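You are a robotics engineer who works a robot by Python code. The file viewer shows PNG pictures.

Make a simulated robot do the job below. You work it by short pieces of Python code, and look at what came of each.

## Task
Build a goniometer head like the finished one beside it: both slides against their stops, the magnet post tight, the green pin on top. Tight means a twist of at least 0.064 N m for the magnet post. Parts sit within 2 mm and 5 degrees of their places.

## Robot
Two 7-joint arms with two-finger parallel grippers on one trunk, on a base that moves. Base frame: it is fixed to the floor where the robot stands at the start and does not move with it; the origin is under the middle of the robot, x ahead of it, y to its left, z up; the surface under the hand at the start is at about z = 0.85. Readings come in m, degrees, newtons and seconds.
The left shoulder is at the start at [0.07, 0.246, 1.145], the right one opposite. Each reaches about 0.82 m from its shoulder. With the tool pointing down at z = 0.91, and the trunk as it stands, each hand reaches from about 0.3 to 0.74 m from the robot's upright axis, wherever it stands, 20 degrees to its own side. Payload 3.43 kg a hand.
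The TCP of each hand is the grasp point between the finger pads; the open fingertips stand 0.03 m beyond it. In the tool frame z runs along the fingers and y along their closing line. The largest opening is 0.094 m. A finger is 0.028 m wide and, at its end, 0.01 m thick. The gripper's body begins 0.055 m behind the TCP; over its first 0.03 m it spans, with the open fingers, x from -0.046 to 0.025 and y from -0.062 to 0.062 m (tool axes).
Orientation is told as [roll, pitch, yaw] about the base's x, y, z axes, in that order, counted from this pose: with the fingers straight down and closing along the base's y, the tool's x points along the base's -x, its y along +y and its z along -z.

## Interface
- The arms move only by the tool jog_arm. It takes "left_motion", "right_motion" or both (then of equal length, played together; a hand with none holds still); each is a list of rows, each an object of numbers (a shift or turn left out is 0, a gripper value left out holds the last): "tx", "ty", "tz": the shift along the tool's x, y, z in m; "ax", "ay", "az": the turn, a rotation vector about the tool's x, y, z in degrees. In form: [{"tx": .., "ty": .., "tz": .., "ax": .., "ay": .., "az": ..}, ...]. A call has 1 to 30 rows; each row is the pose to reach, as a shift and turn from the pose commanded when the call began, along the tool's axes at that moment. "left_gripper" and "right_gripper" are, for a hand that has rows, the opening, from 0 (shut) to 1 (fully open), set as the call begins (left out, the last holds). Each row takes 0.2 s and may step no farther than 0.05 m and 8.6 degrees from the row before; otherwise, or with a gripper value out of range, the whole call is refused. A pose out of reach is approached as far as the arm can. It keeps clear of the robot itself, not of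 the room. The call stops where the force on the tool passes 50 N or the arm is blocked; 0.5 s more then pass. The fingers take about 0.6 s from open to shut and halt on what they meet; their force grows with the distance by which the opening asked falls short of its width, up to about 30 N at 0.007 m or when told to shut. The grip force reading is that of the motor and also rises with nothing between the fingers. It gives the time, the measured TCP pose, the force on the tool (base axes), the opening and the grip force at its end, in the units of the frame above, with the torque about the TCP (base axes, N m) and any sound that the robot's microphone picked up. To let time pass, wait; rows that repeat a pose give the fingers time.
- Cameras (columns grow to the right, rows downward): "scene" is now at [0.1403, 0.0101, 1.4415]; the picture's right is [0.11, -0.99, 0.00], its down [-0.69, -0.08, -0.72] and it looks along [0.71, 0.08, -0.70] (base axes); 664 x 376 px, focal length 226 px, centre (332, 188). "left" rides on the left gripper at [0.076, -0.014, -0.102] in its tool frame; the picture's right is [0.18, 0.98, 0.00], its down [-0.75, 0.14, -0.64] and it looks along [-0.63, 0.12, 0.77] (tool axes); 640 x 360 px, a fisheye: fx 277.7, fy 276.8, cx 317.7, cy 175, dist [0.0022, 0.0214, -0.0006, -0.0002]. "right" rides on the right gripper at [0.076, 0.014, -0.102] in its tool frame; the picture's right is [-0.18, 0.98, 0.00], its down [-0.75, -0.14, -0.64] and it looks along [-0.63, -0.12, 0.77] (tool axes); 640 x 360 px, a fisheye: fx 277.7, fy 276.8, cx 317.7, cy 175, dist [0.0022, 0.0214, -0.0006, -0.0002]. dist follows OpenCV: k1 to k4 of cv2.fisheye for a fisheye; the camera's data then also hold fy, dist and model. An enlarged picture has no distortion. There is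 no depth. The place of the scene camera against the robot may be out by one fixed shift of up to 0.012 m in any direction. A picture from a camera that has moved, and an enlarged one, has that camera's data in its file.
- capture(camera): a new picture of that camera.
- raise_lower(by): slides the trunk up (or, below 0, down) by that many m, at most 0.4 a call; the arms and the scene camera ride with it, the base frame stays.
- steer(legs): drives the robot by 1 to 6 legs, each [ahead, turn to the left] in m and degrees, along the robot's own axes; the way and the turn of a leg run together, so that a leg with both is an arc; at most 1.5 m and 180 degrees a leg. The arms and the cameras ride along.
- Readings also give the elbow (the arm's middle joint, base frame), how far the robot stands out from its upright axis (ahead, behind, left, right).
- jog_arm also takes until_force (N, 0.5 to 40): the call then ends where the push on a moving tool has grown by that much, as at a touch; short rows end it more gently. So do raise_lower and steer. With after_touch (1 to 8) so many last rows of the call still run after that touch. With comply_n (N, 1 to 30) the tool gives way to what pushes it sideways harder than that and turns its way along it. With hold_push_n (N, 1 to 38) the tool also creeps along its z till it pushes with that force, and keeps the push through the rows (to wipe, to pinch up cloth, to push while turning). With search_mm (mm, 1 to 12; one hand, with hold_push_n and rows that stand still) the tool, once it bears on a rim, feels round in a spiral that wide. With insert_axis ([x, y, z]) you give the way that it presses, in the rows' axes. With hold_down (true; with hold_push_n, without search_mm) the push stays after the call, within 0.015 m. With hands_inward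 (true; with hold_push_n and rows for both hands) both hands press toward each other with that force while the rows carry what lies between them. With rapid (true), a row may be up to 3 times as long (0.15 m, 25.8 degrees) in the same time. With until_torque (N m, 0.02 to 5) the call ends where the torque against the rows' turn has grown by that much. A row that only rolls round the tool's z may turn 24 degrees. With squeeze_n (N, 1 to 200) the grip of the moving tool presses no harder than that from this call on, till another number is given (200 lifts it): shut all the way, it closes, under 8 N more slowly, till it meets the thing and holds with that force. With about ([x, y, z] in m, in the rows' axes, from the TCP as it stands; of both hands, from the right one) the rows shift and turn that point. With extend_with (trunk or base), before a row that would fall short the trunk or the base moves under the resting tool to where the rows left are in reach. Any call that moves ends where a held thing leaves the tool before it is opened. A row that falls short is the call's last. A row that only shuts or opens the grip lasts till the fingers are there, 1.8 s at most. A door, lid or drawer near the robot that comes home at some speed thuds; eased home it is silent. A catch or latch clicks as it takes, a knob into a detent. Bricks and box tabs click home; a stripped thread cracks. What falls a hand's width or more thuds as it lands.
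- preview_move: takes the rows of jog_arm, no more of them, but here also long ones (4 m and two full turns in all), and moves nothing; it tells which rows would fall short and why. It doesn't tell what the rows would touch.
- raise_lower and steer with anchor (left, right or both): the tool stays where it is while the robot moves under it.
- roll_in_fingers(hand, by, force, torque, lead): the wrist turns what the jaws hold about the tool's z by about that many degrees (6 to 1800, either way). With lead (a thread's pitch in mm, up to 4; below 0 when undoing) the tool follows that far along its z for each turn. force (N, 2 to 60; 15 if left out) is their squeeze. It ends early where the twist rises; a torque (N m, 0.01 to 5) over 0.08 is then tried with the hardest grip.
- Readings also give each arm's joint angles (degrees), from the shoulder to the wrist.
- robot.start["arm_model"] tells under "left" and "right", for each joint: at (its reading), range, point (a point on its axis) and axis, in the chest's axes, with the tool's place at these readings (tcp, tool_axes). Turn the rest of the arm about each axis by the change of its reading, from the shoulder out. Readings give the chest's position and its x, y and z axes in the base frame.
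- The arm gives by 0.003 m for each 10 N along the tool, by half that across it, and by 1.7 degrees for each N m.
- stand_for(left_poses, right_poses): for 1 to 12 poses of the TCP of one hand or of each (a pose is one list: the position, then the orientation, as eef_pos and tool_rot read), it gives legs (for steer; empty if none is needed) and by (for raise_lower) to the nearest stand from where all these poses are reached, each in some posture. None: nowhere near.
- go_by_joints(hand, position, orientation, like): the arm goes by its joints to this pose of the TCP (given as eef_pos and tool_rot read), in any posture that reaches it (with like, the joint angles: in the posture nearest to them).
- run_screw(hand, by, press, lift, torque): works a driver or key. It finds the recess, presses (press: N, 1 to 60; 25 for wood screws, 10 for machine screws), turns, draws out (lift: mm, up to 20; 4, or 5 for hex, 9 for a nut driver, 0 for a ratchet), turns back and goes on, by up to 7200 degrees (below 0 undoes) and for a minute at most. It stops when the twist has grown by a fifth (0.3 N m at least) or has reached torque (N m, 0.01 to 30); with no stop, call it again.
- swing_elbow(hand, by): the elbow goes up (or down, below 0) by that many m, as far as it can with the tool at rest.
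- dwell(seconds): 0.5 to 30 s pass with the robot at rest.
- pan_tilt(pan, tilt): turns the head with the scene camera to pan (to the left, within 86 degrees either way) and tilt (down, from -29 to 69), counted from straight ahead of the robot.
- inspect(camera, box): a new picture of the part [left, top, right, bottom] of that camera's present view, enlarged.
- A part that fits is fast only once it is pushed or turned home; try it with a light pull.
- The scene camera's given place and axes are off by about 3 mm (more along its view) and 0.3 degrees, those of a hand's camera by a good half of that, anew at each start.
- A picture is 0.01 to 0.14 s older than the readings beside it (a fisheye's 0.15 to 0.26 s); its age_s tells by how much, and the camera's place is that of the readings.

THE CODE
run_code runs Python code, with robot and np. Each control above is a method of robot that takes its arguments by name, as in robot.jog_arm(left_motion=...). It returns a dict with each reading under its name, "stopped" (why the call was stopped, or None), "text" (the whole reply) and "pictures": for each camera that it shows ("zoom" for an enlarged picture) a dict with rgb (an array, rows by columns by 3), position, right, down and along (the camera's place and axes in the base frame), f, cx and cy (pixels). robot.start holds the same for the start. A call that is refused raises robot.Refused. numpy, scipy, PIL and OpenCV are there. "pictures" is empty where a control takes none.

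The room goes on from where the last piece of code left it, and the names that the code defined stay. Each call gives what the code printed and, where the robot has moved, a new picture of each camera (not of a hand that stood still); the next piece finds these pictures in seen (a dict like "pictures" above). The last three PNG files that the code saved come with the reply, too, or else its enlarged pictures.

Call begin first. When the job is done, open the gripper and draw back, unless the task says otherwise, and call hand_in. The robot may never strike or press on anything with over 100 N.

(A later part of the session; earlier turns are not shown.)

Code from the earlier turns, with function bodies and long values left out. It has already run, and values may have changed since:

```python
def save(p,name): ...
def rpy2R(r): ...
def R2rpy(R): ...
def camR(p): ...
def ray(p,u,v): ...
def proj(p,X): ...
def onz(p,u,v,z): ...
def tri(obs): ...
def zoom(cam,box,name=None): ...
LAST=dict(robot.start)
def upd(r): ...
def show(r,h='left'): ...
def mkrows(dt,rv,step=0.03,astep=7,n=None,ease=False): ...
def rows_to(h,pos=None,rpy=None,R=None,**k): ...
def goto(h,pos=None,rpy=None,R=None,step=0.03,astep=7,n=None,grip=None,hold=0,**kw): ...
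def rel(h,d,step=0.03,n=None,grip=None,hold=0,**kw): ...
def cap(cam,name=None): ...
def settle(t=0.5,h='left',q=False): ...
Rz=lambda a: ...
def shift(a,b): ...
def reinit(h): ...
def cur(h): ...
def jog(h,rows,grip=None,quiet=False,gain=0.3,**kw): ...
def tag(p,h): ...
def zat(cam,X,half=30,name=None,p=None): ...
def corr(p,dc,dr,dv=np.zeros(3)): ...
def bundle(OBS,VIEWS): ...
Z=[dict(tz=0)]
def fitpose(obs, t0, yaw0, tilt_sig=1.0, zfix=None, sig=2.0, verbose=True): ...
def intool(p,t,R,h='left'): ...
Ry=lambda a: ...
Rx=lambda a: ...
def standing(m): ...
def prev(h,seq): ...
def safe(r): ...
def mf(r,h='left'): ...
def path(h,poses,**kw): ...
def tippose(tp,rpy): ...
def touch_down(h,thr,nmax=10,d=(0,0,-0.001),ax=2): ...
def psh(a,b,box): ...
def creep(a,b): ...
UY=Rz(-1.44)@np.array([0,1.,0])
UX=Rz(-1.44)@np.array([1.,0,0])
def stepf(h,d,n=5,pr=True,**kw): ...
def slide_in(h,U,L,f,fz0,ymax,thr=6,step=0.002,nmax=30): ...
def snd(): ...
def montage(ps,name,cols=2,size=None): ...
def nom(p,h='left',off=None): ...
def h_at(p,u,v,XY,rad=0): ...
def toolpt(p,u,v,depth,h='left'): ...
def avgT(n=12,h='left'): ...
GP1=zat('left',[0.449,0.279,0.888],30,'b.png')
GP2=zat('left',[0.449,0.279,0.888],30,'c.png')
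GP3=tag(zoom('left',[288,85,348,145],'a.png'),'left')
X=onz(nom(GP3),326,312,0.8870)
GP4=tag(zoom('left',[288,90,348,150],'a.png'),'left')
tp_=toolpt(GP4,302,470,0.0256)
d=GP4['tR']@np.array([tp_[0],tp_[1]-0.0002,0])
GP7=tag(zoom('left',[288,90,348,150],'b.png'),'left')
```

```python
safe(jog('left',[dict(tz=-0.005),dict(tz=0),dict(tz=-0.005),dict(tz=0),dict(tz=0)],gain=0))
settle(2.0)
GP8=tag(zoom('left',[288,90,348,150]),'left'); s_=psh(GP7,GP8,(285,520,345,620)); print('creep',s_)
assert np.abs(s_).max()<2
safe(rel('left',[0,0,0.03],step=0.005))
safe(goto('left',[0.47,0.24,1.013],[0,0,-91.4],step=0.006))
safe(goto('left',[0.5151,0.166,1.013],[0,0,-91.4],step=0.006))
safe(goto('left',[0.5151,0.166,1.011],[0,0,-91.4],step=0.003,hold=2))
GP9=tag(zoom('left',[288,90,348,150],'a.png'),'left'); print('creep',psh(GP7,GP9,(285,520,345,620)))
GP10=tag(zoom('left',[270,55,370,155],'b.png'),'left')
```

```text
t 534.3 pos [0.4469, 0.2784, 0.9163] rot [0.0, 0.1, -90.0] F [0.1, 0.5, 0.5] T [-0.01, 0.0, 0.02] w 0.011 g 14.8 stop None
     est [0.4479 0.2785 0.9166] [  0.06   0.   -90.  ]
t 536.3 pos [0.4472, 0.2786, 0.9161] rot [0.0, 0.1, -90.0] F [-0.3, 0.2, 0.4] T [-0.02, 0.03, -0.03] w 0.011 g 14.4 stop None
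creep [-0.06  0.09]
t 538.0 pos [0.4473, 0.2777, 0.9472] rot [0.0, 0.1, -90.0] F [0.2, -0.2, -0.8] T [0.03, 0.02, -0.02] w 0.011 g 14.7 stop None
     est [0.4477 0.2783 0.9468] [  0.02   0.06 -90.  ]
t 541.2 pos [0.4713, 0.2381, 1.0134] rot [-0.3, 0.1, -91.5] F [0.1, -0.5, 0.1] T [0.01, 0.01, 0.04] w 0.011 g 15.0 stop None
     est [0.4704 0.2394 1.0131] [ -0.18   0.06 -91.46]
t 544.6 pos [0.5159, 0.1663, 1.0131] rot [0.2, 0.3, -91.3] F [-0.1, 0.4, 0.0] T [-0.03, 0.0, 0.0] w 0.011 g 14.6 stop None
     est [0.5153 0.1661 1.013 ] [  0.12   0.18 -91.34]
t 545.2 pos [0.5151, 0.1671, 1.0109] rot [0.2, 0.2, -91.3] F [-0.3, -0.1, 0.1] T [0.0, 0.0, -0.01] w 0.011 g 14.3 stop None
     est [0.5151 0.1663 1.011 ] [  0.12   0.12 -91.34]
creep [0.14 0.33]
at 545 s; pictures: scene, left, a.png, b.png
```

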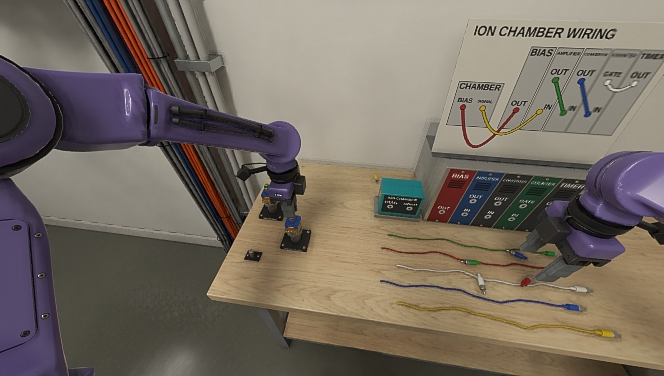

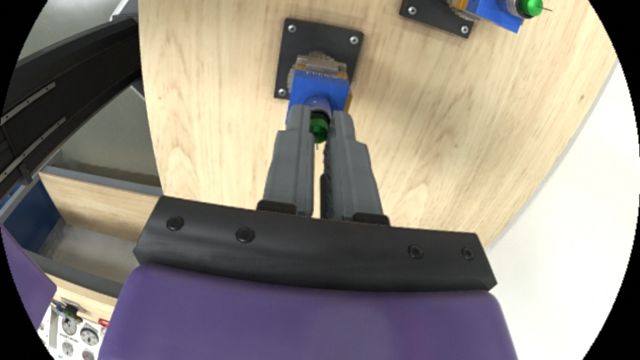

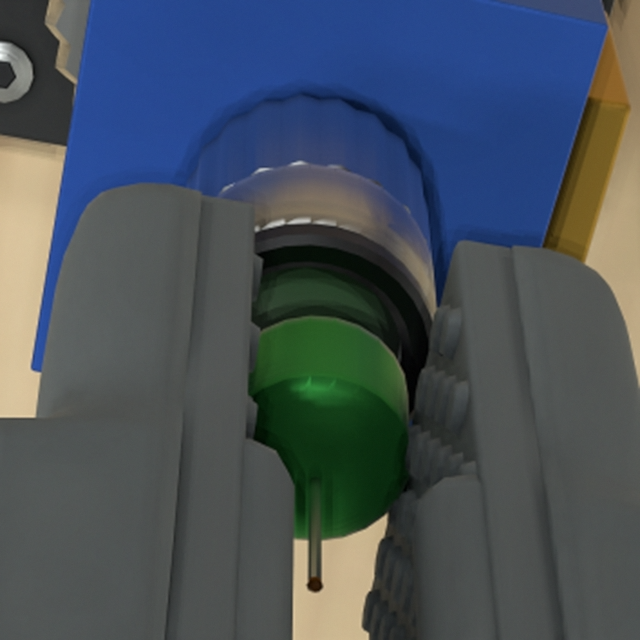

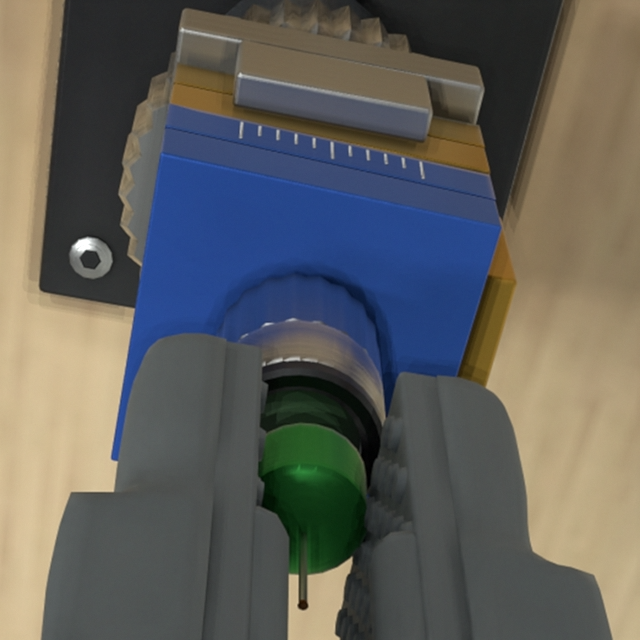

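```python
a,c_=onz(nom(GP10),161,154,0.949),onz(nom(GP10),500,223,0.949); print(np.linalg.norm(a-c_))
m=(a+c_)/2-0.0179*UY
pin=GP10['tcp']+GP10['tR']@toolpt(GP9,315,458,0.0253); print(m,pin,(m-pin)*1000)
off=m-pin; off[2]=0
safe(rel('left',off+[0,0,-0.0048],step=0.0015,hold=3,gain=0))
GP11=tag(zoom('left',[288,90,348,150],'a.png'),'left')
GP12=tag(zoom('left',[270,55,370,155],'b.png'),'left')
```

```text
0.03548193324441951
[0.515  0.1657 0.949 ] [0.515  0.1665 0.9857] [ -0.0296  -0.8512 -36.67  ]
t 547.0 pos [0.5152, 0.1646, 1.0064] rot [-0.3, -0.1, -91.4] F [-0.5, -0.5, -0.4] T [-0.01, 0.03, -0.02] w 0.011 g 14.8 stop None
     est [0.5151 0.1655 1.0062] [  0.12   0.12 -91.34]
at 547 s; pictures: scene, left, a.png, b.png
```

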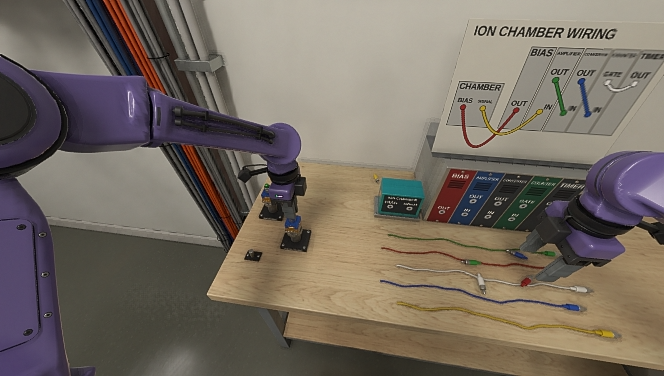

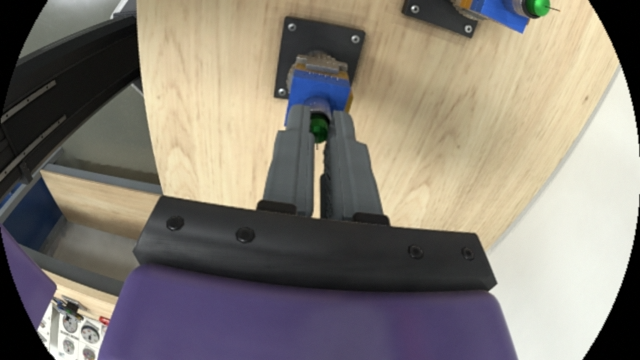

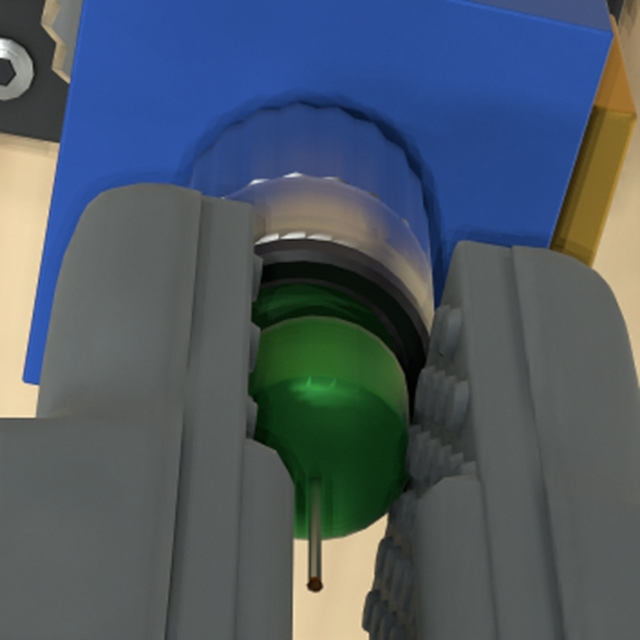

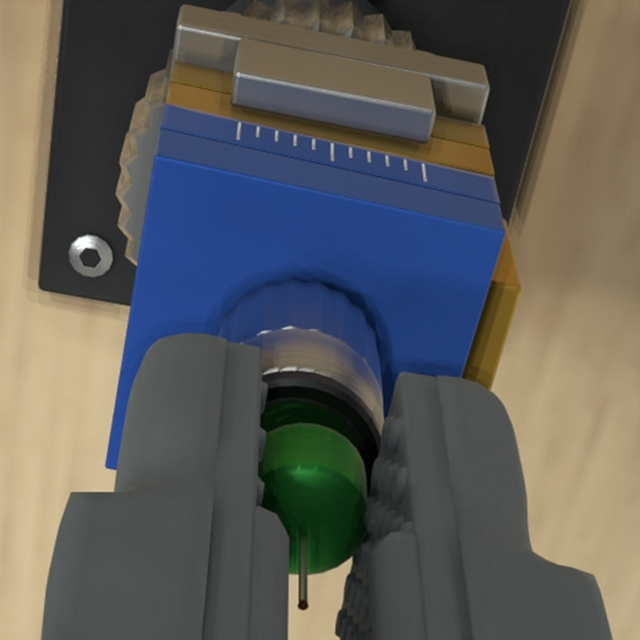

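```python
a,c_=onz(nom(GP12),156,156,0.949),onz(nom(GP12),503,232,0.949); print(np.linalg.norm(a-c_))
m=(a+c_)/2-0.0179*UY
pin=GP12['tcp']+GP12['tR']@toolpt(GP9,315,458,0.0253); print(m,pin,(m-pin)*1000)
off=m-pin; off[2]=0
stepf('left',off*0.8,n=4)
GP13=tag(zoom('left',[288,90,348,150],'a.png'),'left')
r=touch_down('left',1.2,nmax=12,d=(0,0,-0.0006)); snd()
GP14=tag(zoom('left',[288,90,348,150],'b.png'),'left')
```

```text
0.035423217519330946
[0.5147 0.1658 0.949 ] [0.5147 0.1656 0.9809] [  0.0177   0.2608 -31.8713]
[0.5151 0.1657 1.0062] [0.5151, 0.1654, 1.0061] F [-0.05  0.1  -0.04] T [0.02, -0.02, -0.03] 0.011 
0 [0.5151 0.1657 1.0056] [0.5151, 0.1652, 1.006] [-0.39  0.38 -0.39] [0.02, -0.03, 0.0] 
1 [0.5151 0.1657 1.005 ] [0.515, 0.1659, 1.0045] [-0.25  0.15 -0.12] [0.03, 0.0, 0.0] 
2 [0.5151 0.1657 1.0044] [0.515, 0.166, 1.0045] [ 0.16 -0.2  -0.09] [0.0, -0.01, 0.02] 
3 [0.5151 0.1657 1.0038] [0.5166, 0.1656, 1.0039] [ 0.17  0.16 -0.33] [0.0, 0.0, 0.0] 
4 [0.5151 0.1657 1.0032] [0.5152, 0.1648, 1.0041] [0.02 0.12 0.7 ] [0.01, 0.01, -0.04] 
5 [0.5151 0.1657 1.0026] [0.5152, 0.1647, 1.0041] [-0.17  0.08  1.15] [0.02, 0.0, 0.01] 
6 [0.5151 0.1657 1.002 ] [0.515, 0.1652, 1.0039] [ 0.14 -0.83  2.21] [0.0, -0.01, 0.02]
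at 554 s; pictures: scene, left, a.png, b.png
```

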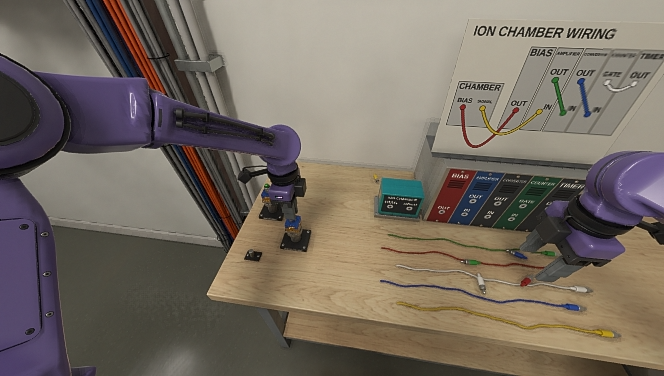

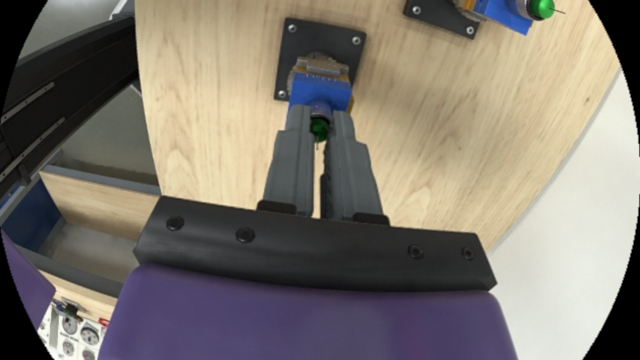

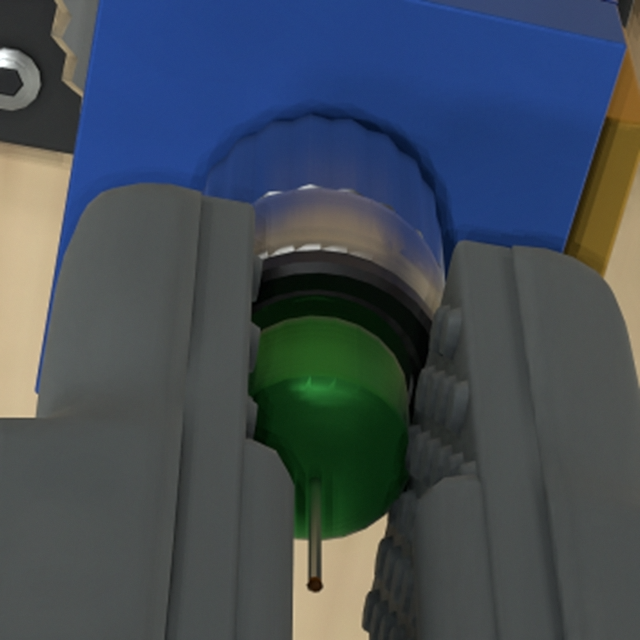

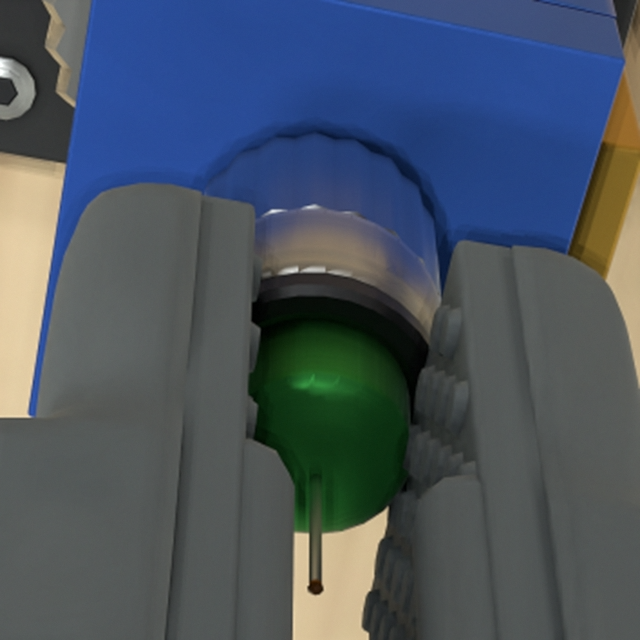

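```python
f=stepf('left',[0,-0.0005,0],n=6)
GP15=tag(zoom('left',[288,90,348,150],'a.png'),'left')
f=stepf('left',[0,-0.0004,0],n=6)
GP16=tag(zoom('left',[288,90,348,150],'b.png'),'left')
```

```text
[0.5151 0.1652 1.002 ] [0.515, 0.1651, 1.0039] F [0.1  0.04 2.95] T [0.01, 0.0, -0.01] 0.011 
[0.5151 0.1648 1.002 ] [0.515, 0.1645, 1.0039] F [-0.05  0.8   2.94] T [0.0, -0.03, -0.01] 0.011
at 557 s; pictures: scene, a.png, b.png
```

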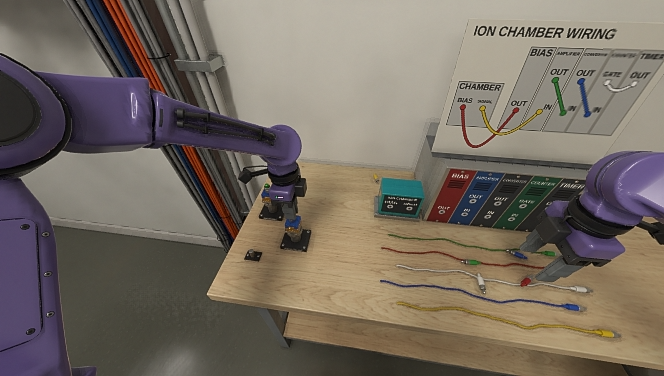

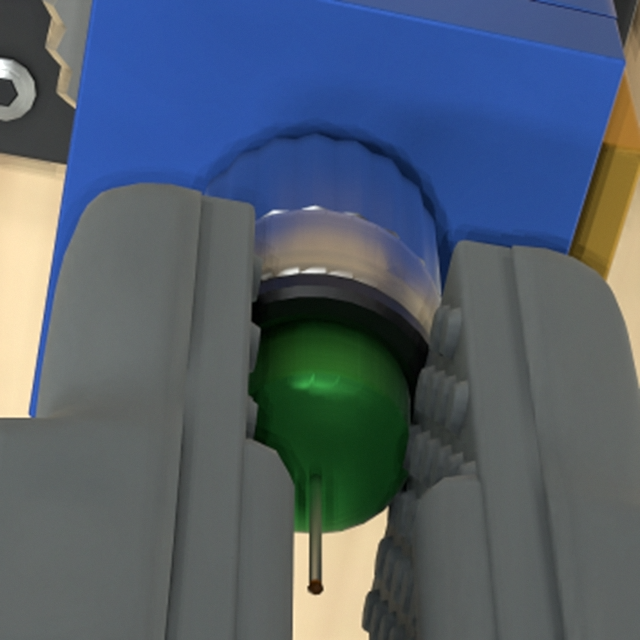

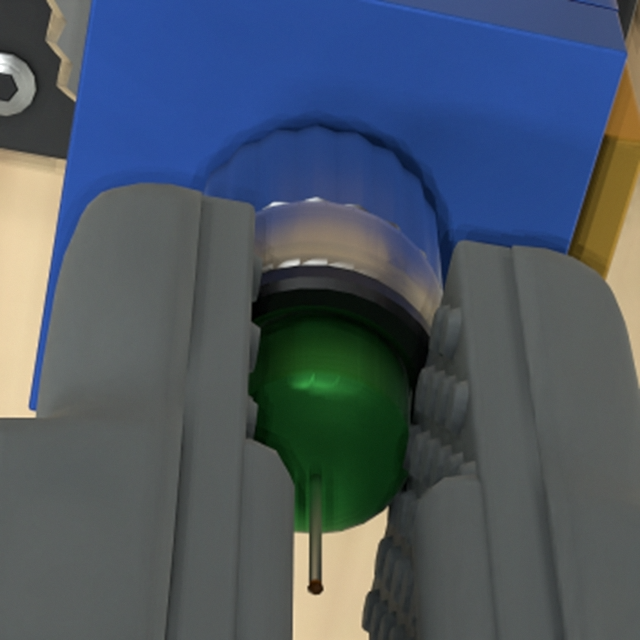

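```python
f=stepf('left',[0,0.0005,0.0007],n=4)
jog('left',Z*5,grip=0.23,gain=0); snd()
GP17=tag(zoom('left',[288,90,348,150],'a.png'),'left')
safe(rel('left',[0,0,0.035],step=0.005,hold=2)); snd()
GP18=zat('left',[0.515,0.166,0.97],40,'b.png')
zs=zoom('scene',[252,176,316,240],'c.png')
```

```text
[0.5151 0.1653 1.0027] [0.5149, 0.1653, 1.004] F [ 0.06 -0.12  1.35] T [-0.01, 0.0, 0.0] 0.011 
t 559.1 pos [0.5148, 0.1651, 1.0015] rot [-0.2, -0.1, -91.4] F [0.6, -0.5, 0.1] T [0.01, 0.03, -0.01] w 0.0218 g 0.0 stop None
     est [0.5151 0.1653 1.0027] [  0.12   0.12 -91.34]
t 561.2 pos [0.516, 0.1646, 1.0371] rot [-0.2, -0.1, -91.4] F [-0.8, -0.9, -0.2] T [0.02, 0.03, 0.02] w 0.0218 g 0.1 stop None
     est [0.5154 0.1651 1.0375] [ -0.07  -0.01 -91.38]
at 561 s; pictures: scene, left, a.png, b.png, c.png
```

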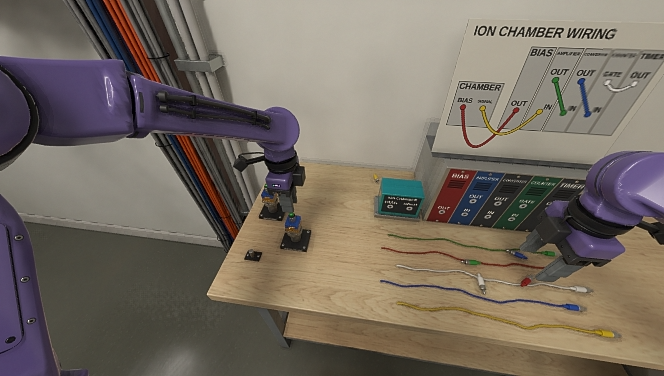

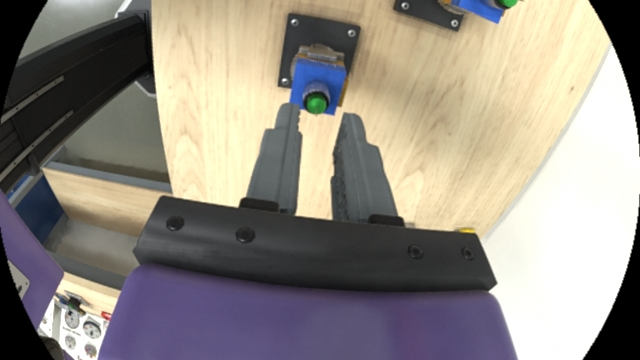

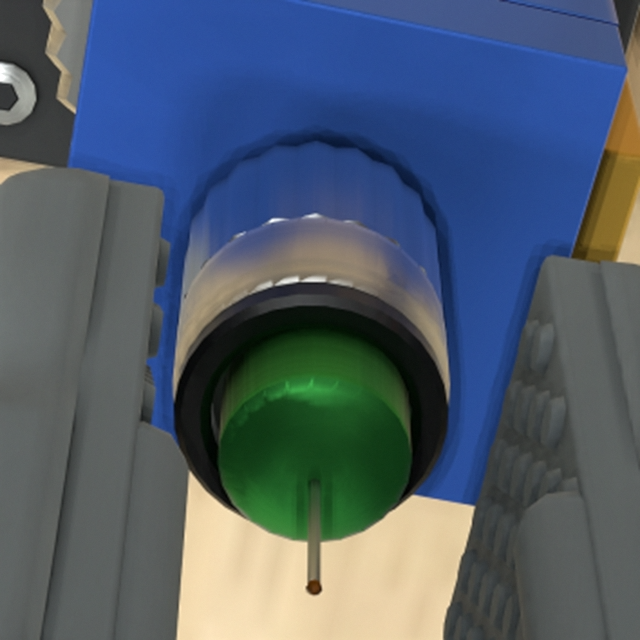

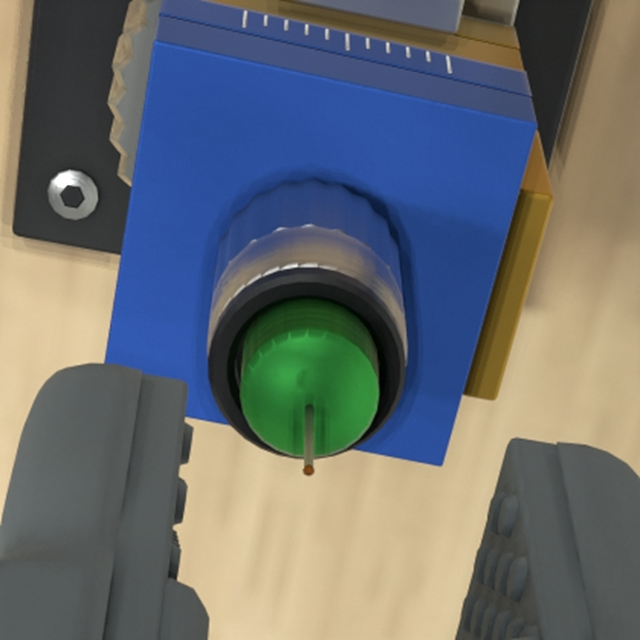

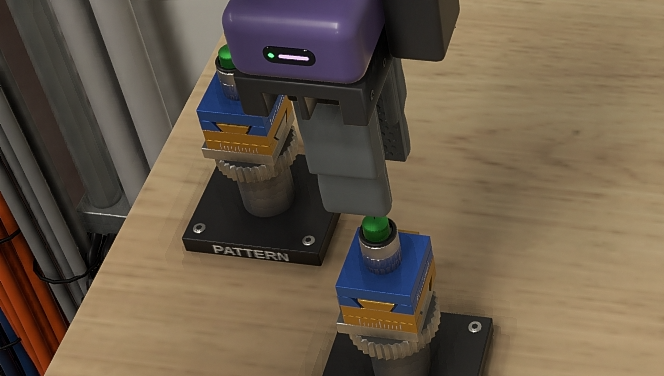

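```python
safe(rel('left',[0,0,0.03],step=0.01))
safe(goto('left',[0.44,0.166,1.06],[0,0,-1.4],step=0.015,grip=1.0,squeeze_n=200))
prev('left',[([0.44,0.166,1.02],rpy2R([0,-45,-1.4])),([0.44,0.18,0.985],rpy2R([0,-45,-1.4])),([0.45,0.284,1.03],rpy2R([0,-45,-1.4])),([0.542,0.284,0.985],rpy2R([0,-45,-1.4]))])
safe(goto('left',[0.435,0.17,1.02],[0,-45,-1.4],step=0.015,astep=5))
safe(goto('left',[0.44,0.18,0.985],[0,-45,-1.4],step=0.01,hold=2))
print(LAST['left_elbow'])
F1=zat('left',[0.515,0.166,0.955],62,'a.png')
safe(goto('left',[0.44,0.284,1.0],[0,-45,-1.4],step=0.015))
safe(goto('left',[0.542,0.284,0.985],[0,-45,-1.4],step=0.012,hold=2))
print(LAST['left_elbow'])
F2=zat('left',[0.617,0.27,0.955],62,'b.png')
```

```text
t 562.5 pos [0.515, 0.1653, 1.0661] rot [-0.2, -0.1, -91.4] F [-0.6, 0.1, -0.3] T [0.01, -0.01, 0.01] w 0.0218 g 0.1 stop None
     est [0.5153 0.1651 1.0671] [ -0.15  -0.06 -91.39]
t 565.7 pos [0.4388, 0.1669, 1.0594] rot [0.0, -0.1, -1.4] F [0.1, -0.3, -0.4] T [-0.02, -0.01, 0.04] w 0.0939 g 0.0 stop None
     est [0.4396 0.1663 1.0598] [-0.   -0.06 -1.4 ]
left hand would fall short: row 2, 3 (row 2: joint 4 at its end (1 is at the shoulder); short by 0.03 m and 2.0 degrees; another posture of the arm reaches the last pose; with extend_with the robot looks for a place from which the rows are in reach)
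LARGE ERR [ 0.0007 -0.0014  0.0051]
t 568.0 pos [0.4357, 0.1686, 1.0251] rot [0.0, -40.6, -1.4] F [0.4, 0.1, -0.2] T [0.01, -0.03, 0.03] w 0.0939 g 0.0 stop None
     est [0.4357 0.1686 1.0251] [  0.  -40.6  -1.4]
LARGE ERR [-0.0005 -0.0096  0.0317]
t 568.7 pos [0.4395, 0.1704, 1.0167] rot [0.0, -41.1, -1.4] F [0.1, -0.3, -0.3] T [-0.03, -0.02, -0.01] w 0.0939 g 0.0 stop None
     est [0.4395 0.1704 1.0167] [  0.  -41.1  -1.4]
[0.1734, 0.3338, 1.4204]
LARGE ERR [ 0.0008 -0.1065  0.0144]
t 569.4 pos [0.4408, 0.1775, 1.0144] rot [0.0, -41.1, -1.4] F [0.1, 1.2, 0.1] T [-0.03, -0.02, -0.01] w 0.0939 g 0.1 stop None
     est [0.4408 0.1775 1.0144] [  0.  -41.1  -1.4]
t 572.6 pos [0.5424, 0.2851, 0.9872] rot [-0.1, -45.3, -1.5] F [0.5, 1.5, -0.1] T [-0.02, 0.0, 0.01] w 0.0939 g 0.0 stop None
     est [0.5421 0.2843 0.9857] [ -0.06 -45.18  -1.46]
[0.2033, 0.4141, 1.356]
at 573 s; pictures: scene, left, a.png, b.png
```

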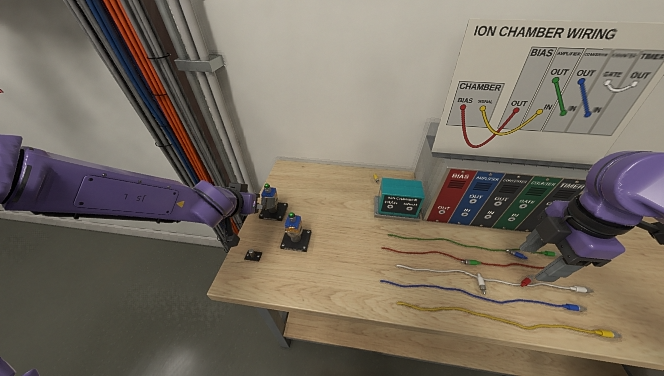

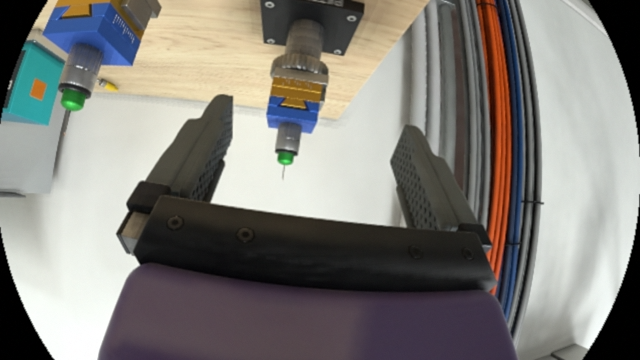

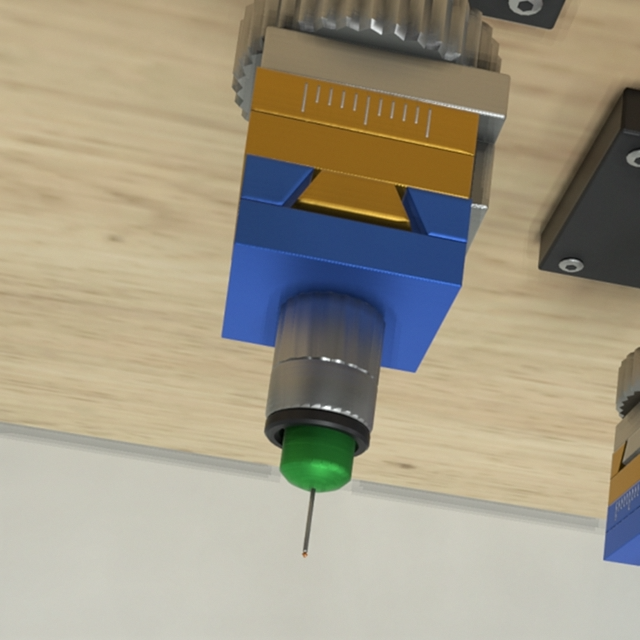

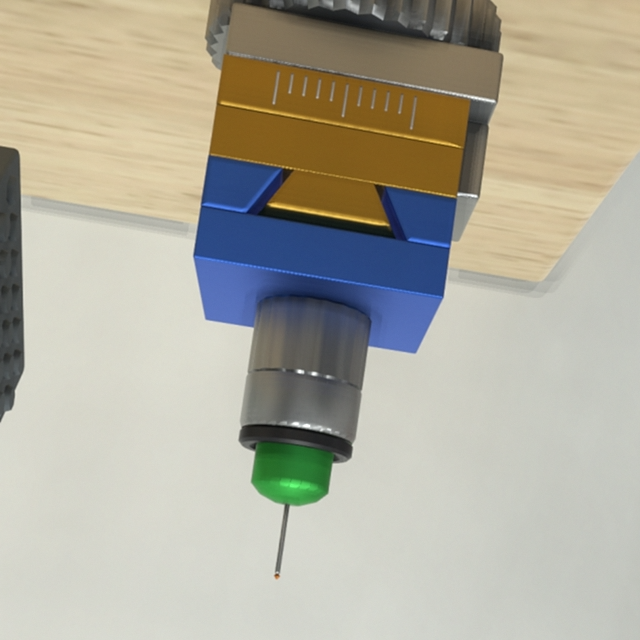

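```python
F3=zat('left',[0.515,0.166,0.972],55,'a.png')
F4=zat('scene',[0.515,0.166,0.955],20,'b.png')
# where the crystal was before the move, seen from now
print('crystal before',onz(nom(F1),305,555,0.9925), 'pattern', onz(nom(F2),277,577,0.9925))
for p,c_,pts in[(F1,np.array([0.515,0.1657]),[(305,555),(313,489)]),(F2,np.array([0.6175,0.269]),[(277,577),(287,505)])]:
    print([round(h_at(nom(p),*uv,c_),4) for uv in pts])
print(proj(F3,np.array([0.515,0.1657,0.9925])))
```

```text
crystal before [0.5097 0.1661 0.9925] pattern [0.5933 0.2677 0.9925]
[np.float64(0.9912), np.float64(0.9801)]
[np.float64(0.9912), np.float64(0.98)]
[278.9538 615.0455]
at 573 s; pictures: a.png, b.png
```

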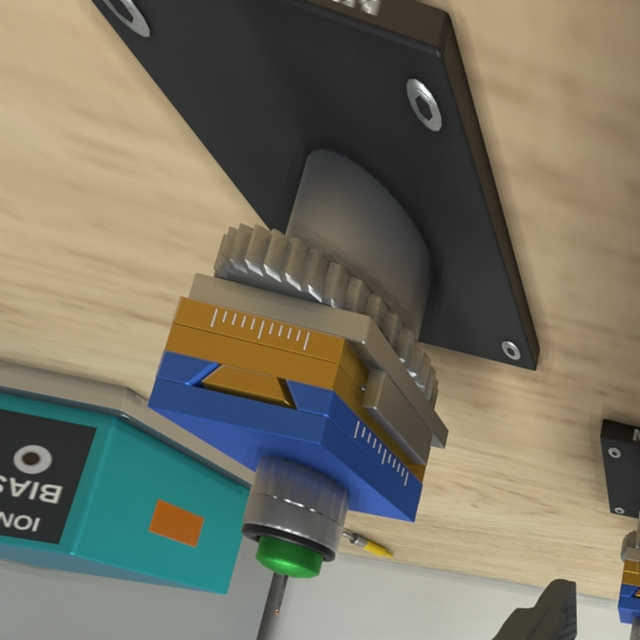

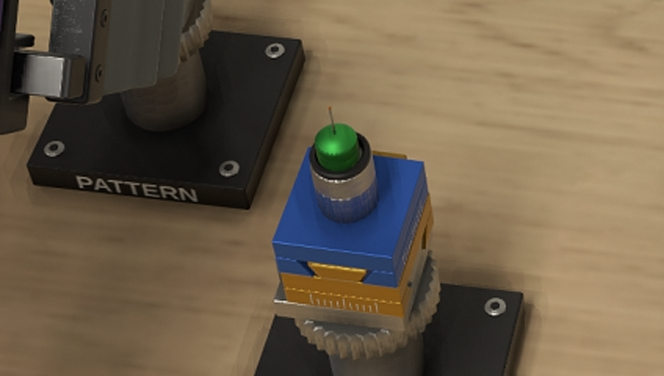

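```python
def pgoto(h,pos,rpy,**k):
    rows=rows_to(h,pos,rpy,step=k.get('step',0.015),astep=k.get('astep',6))
    t=robot.preview_move(**{h+'_motion':rows})['text']
    if 'every row is in reach' not in t: raise RuntimeError(t)
    return safe(jog(h,rows+[rows[-1]]*k.get('hold',0)))
pgoto('left',[0.542,0.284,1.07],[0,-45,-1.4])
pgoto('left',[0.54,0.24,1.08],[0,0,-1.4])
pgoto('left',[0.515,0.166,1.07],[0,0,-1.4])
pgoto('left',[0.515,0.166,1.05],[0,0,-91.4],hold=2)
F5=zat('left',[0.515,0.175,0.945],40,'a.png')
pgoto('left',[0.515,0.166,1.05],[0,0,-181.4],hold=2)
F6=zat('left',[0.523,0.166,0.945],40,'b.png')
```

```text
t 574.4 pos [0.5412, 0.2831, 1.0698] rot [-0.1, -45.3, -1.1] F [-0.6, -0.5, 0.5] T [-0.02, 0.01, 0.01] w 0.0939 g 0.1 stop None
     est [0.5418 0.2837 1.0699] [ -0.06 -45.18  -1.22]
t 577.9 pos [0.5399, 0.24, 1.0805] rot [0.1, 0.0, -1.2] F [0.3, -0.6, -0.4] T [-0.03, -0.03, 0.04] w 0.0939 g 0.1 stop None
     est [0.54   0.24   1.0802] [ 0.06  0.   -1.28]
t 579.6 pos [0.5152, 0.1652, 1.0691] rot [0.2, 0.1, -1.1] F [0.2, 0.5, 0.0] T [0.0, 0.01, -0.01] w 0.0939 g 0.0 stop None
     est [0.5151 0.1658 1.0697] [ 0.12  0.06 -1.22]
t 583.3 pos [0.5159, 0.166, 1.0502] rot [0.1, 0.2, -91.8] F [-0.6, -0.7, 0.2] T [0.01, 0.0, 0.02] w 0.0939 g 0.0 stop None
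     est [0.5153 0.166  1.0501] [  0.06   0.12 -91.64]
t 586.8 pos [0.5157, 0.1656, 1.0502] rot [-0.1, -0.1, 178.6] F [0.0, -0.1, -0.1] T [-0.01, 0.0, -0.02] w 0.0939 g 0.2 stop None
     est [0.5152 0.1659 1.0501] [ -0.06  -0.06 178.6 ]
at 587 s; pictures: scene, left, a.png, b.png
```

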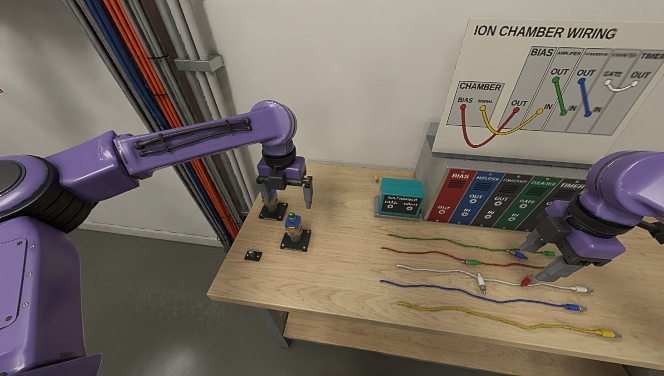

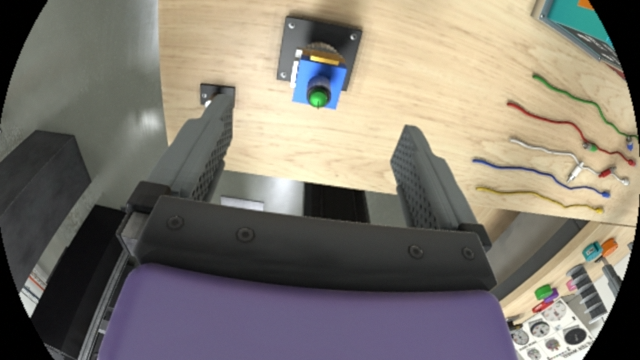

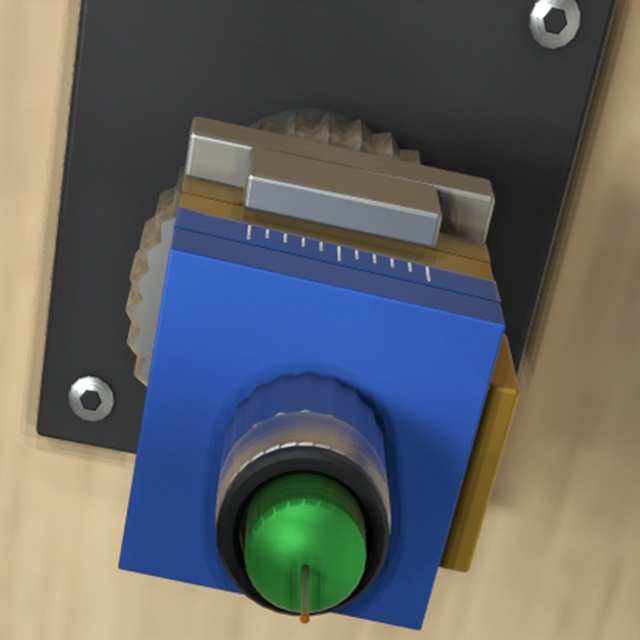

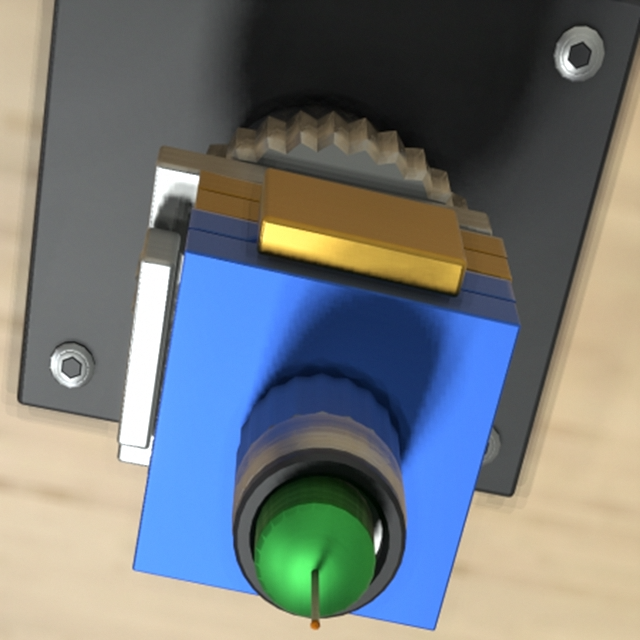

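```python
jog('left',Z*4,grip=0.62,gain=0)
pgoto('left',[0.515,0.1655,0.985],[0,0,-181.4],step=0.008)
safe(goto('left',[0.515,0.1655,0.961],[0,0,-181.4],step=0.003,until_force=4,hold=2))
F7=tag(zoom('left',[255,50,395,190],'a.png'),'left')
safe(rel('left',UY*0.008,step=0.002,until_force=3,hold=1,gain=0))
for i in range(12):
    f=stepf('left',UY*0.0006,n=4)
    if -(f@UY)>3.5: break
F8=tag(zoom('left',[255,50,395,190],'b.png'),'left')
```

```text
t 588.0 pos [0.5156, 0.1662, 1.0495] rot [-0.1, -0.1, 178.6] F [0.9, -0.2, -0.5] T [-0.03, 0.0, -0.02] w 0.0578 g 0.1 stop None
     est [0.5152 0.1659 1.0501] [ -0.06  -0.06 178.6 ]
t 590.3 pos [0.5156, 0.1651, 0.9856] rot [-0.1, -0.2, 178.6] F [-0.5, 0.0, -1.0] T [-0.01, -0.03, -0.02] w 0.0578 g 0.1 stop None
     est [0.5152 0.1654 0.9852] [ -0.06  -0.12 178.6 ]
t 592.6 pos [0.5145, 0.1663, 0.9608] rot [0.4, -0.2, 178.5] F [0.8, 0.2, 0.2] T [0.03, 0.01, -0.02] w 0.0578 g 0.1 stop None
     est [0.5149 0.1657 0.9609] [  0.24  -0.12 178.54]
t 593.9 pos [0.5147, 0.1747, 0.9601] rot [0.4, -0.2, 178.5] F [0.3, -0.2, -0.3] T [0.02, 0.02, 0.0] w 0.0578 g 0.0 stop None
     est [0.5151 0.1737 0.9609] [  0.24  -0.12 178.54]
[0.5151 0.1743 0.9609] [0.5147, 0.1747, 0.9601] F [-0.07 -0.13 -0.27] T [-0.01, 0.03, 0.0] 0.0578 
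[0.5151 0.1749 0.9609] [0.5143, 0.1763, 0.9614] F [-0.1   0.08 -0.14] T [0.01, 0.02, -0.01] 0.0578 
[0.5151 0.1755 0.9609] [0.5145, 0.1768, 0.9612] F [ 0.25 -0.59  0.02] T [0.0, 0.03, -0.01] 0.0576 
[0.5151 0.1761 0.9609] [0.5145, 0.1756, 0.9608] F [-0.38 -0.83 -0.04] T [-0.02, -0.02, 0.02] 0.0576 
[0.5151 0.1767 0.9609] [0.5145, 0.1756, 0.9608] F [ 0.39 -0.89 -0.21] T [-0.02, 0.0, -0.03] 0.0576 
[0.5151 0.1773 0.9609] [0.5142, 0.1766, 0.961] F [-0.11 -1.    0.1 ] T [-0.03, 0.0, -0.04] 0.0576 
[0.5152 0.1779 0.9609] [0.5142, 0.177, 0.961] F [ 0.05 -1.15  0.28] T [-0.02, 0.0, 0.02] 0.0578 
[0.5152 0.1785 0.9609] [0.5151, 0.1769, 0.9612] F [ 0.19 -2.   -0.21] T [-0.04, 0.01, -0.03] 0.0579 
[0.5152 0.1791 0.9609] [0.5152, 0.1771, 0.9611] F [ 0.81 -3.7   0.1 ] T [-0.12, -0.01, -0.04] 0.0581
at 602 s; pictures: scene, left, a.png, b.png
```

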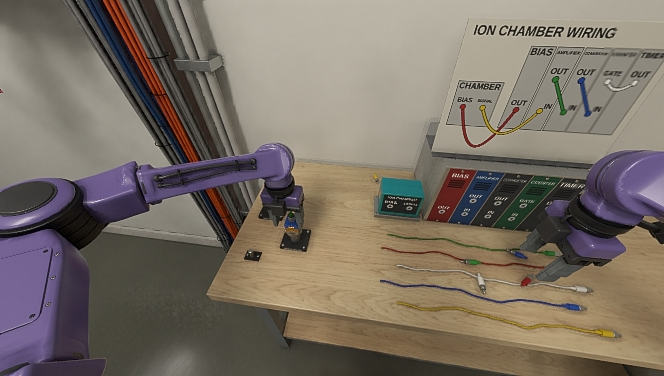

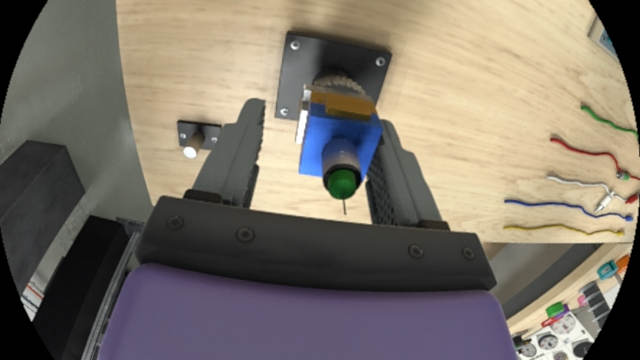

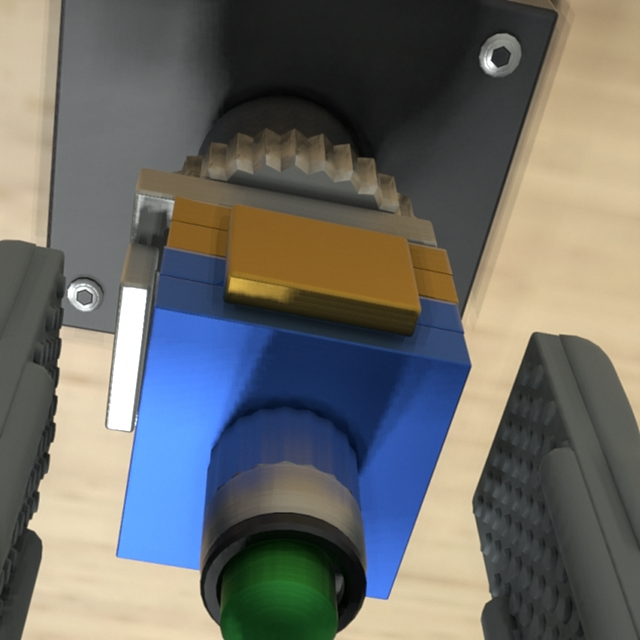

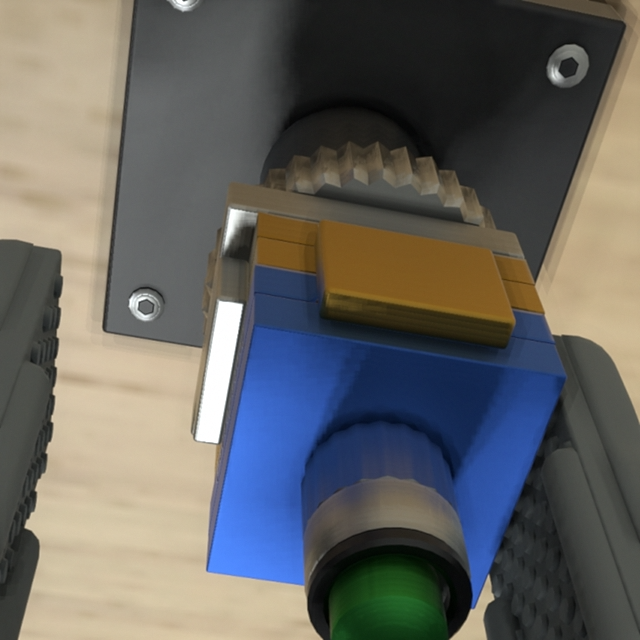

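```python
safe(rel('left',-UY*0.013,step=0.002,hold=1,gain=0))
F9=tag(zoom('left',[255,50,395,190],'a.png'),'left')
pgoto('left',[0.515,0.166,1.04],[0,0,-181.4],step=0.008)
pgoto('left',[0.516,0.166,1.04],[0,0,-91.4],hold=1)
pgoto('left',[0.516,0.1662,0.995],[0,0,-91.4],step=0.008)
safe(goto('left',[0.516,0.1662,0.9725],[0,0,-91.4],step=0.003,until_force=4,hold=2))
F10=tag(zoom('left',[255,50,395,190],'b.png'),'left')
safe(rel('left',UX*0.007,step=0.002,until_force=3,hold=1,gain=0))
for i in range(12):
    f=stepf('left',UX*0.0006,n=4)
    if -(f@UX)>2.5: break
safe(rel('left',-UX*0.0105,step=0.002,hold=2,gain=0))
F11=tag(zoom('left',[255,50,395,190],'c.png'),'left')
```

```text
t 604.1 pos [0.5146, 0.1666, 0.9608] rot [0.4, -0.2, 178.6] F [-0.4, 0.6, 0.1] T [0.01, 0.02, 0.02] w 0.058 g 0.1 stop None
     est [0.5149 0.1661 0.9609] [  0.24  -0.12 178.54]
t 606.6 pos [0.5144, 0.164, 1.0399] rot [0.0, 0.0, 178.6] F [-0.3, 0.4, 1.1] T [-0.01, -0.02, 0.02] w 0.058 g 0.1 stop None
     est [0.5148 0.1654 1.04  ] [  0.    0.  178.6]
t 610.4 pos [0.5151, 0.1663, 1.0397] rot [0.1, 0.1, -91.3] F [0.7, -1.0, 0.4] T [0.0, 0.03, -0.04] w 0.058 g 0.1 stop None
     est [0.5157 0.1661 1.0399] [  0.06   0.06 -91.34]
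t 612.0 pos [0.5159, 0.1667, 0.9948] rot [0.1, 0.1, -91.3] F [0.5, 1.1, 0.1] T [0.02, 0.01, 0.01] w 0.058 g 0.1 stop None
     est [0.516  0.1663 0.9949] [  0.06   0.06 -91.34]
t 614.1 pos [0.5159, 0.1663, 0.9725] rot [0.1, 0.0, -91.4] F [-0.1, -1.2, 0.0] T [0.0, 0.01, 0.06] w 0.058 g 0.2 stop None
     est [0.516  0.1662 0.9725] [  0.06   0.   -91.4 ]
t 615.4 pos [0.5237, 0.1657, 0.972] rot [0.1, 0.0, -91.4] F [0.2, 1.0, -0.1] T [-0.02, -0.02, 0.05] w 0.058 g 0.1 stop None
     est [0.523  0.1661 0.9725] [  0.06   0.   -91.4 ]
[0.5236 0.166  0.9725] [0.5241, 0.1659, 0.972] F [ 0.19 -0.21 -0.07] T [-0.03, 0.01, -0.02] 0.058 
[0.5242 0.166  0.9725] [0.5257, 0.1665, 0.9727] F [ 0.1  -0.31  0.16] T [-0.03, -0.02, 0.01] 0.058 
[0.5248 0.166  0.9725] [0.5257, 0.1664, 0.9727] F [ 0.08 -0.1   0.02] T [0.0, -0.02, 0.02] 0.058 
[0.5254 0.166  0.9725] [0.5253, 0.1649, 0.9716] F [-0.37  0.15  0.31] T [0.02, 0.0, 0.01] 0.0578 
[0.526  0.166  0.9725] [0.5255, 0.1652, 0.9735] F [-0.55 -0.09  0.21] T [0.0, 0.04, 0.04] 0.0578 
[0.5266 0.166  0.9725] [0.5255, 0.1651, 0.9732] F [-0.03  0.17 -0.27] T [0.0, 0.04, 0.02] 0.0578 
[0.5272 0.1659 0.9725] [0.5258, 0.1652, 0.9731] F [-1.99 -0.06 -0.39] T [-0.03, 0.04, 0.03] 0.0581 
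[0.5278 0.1659 0.9725] [0.526, 0.1652, 0.9731] F [-3.1  -0.37 -0.16] T [0.02, 0.02, 0.02] 0.0582 
t 624.3 pos [0.5169, 0.1658, 0.9733] rot [0.1, 0.1, -91.4] F [0.4, -0.2, 0.7] T [-0.01, -0.04, 0.03] w 0.0578 g 0.1 stop None
     est [0.5173 0.1662 0.9725] [  0.06   0.   -91.4 ]
at 624 s; pictures: scene, left, a.png, b.png, c.png
```

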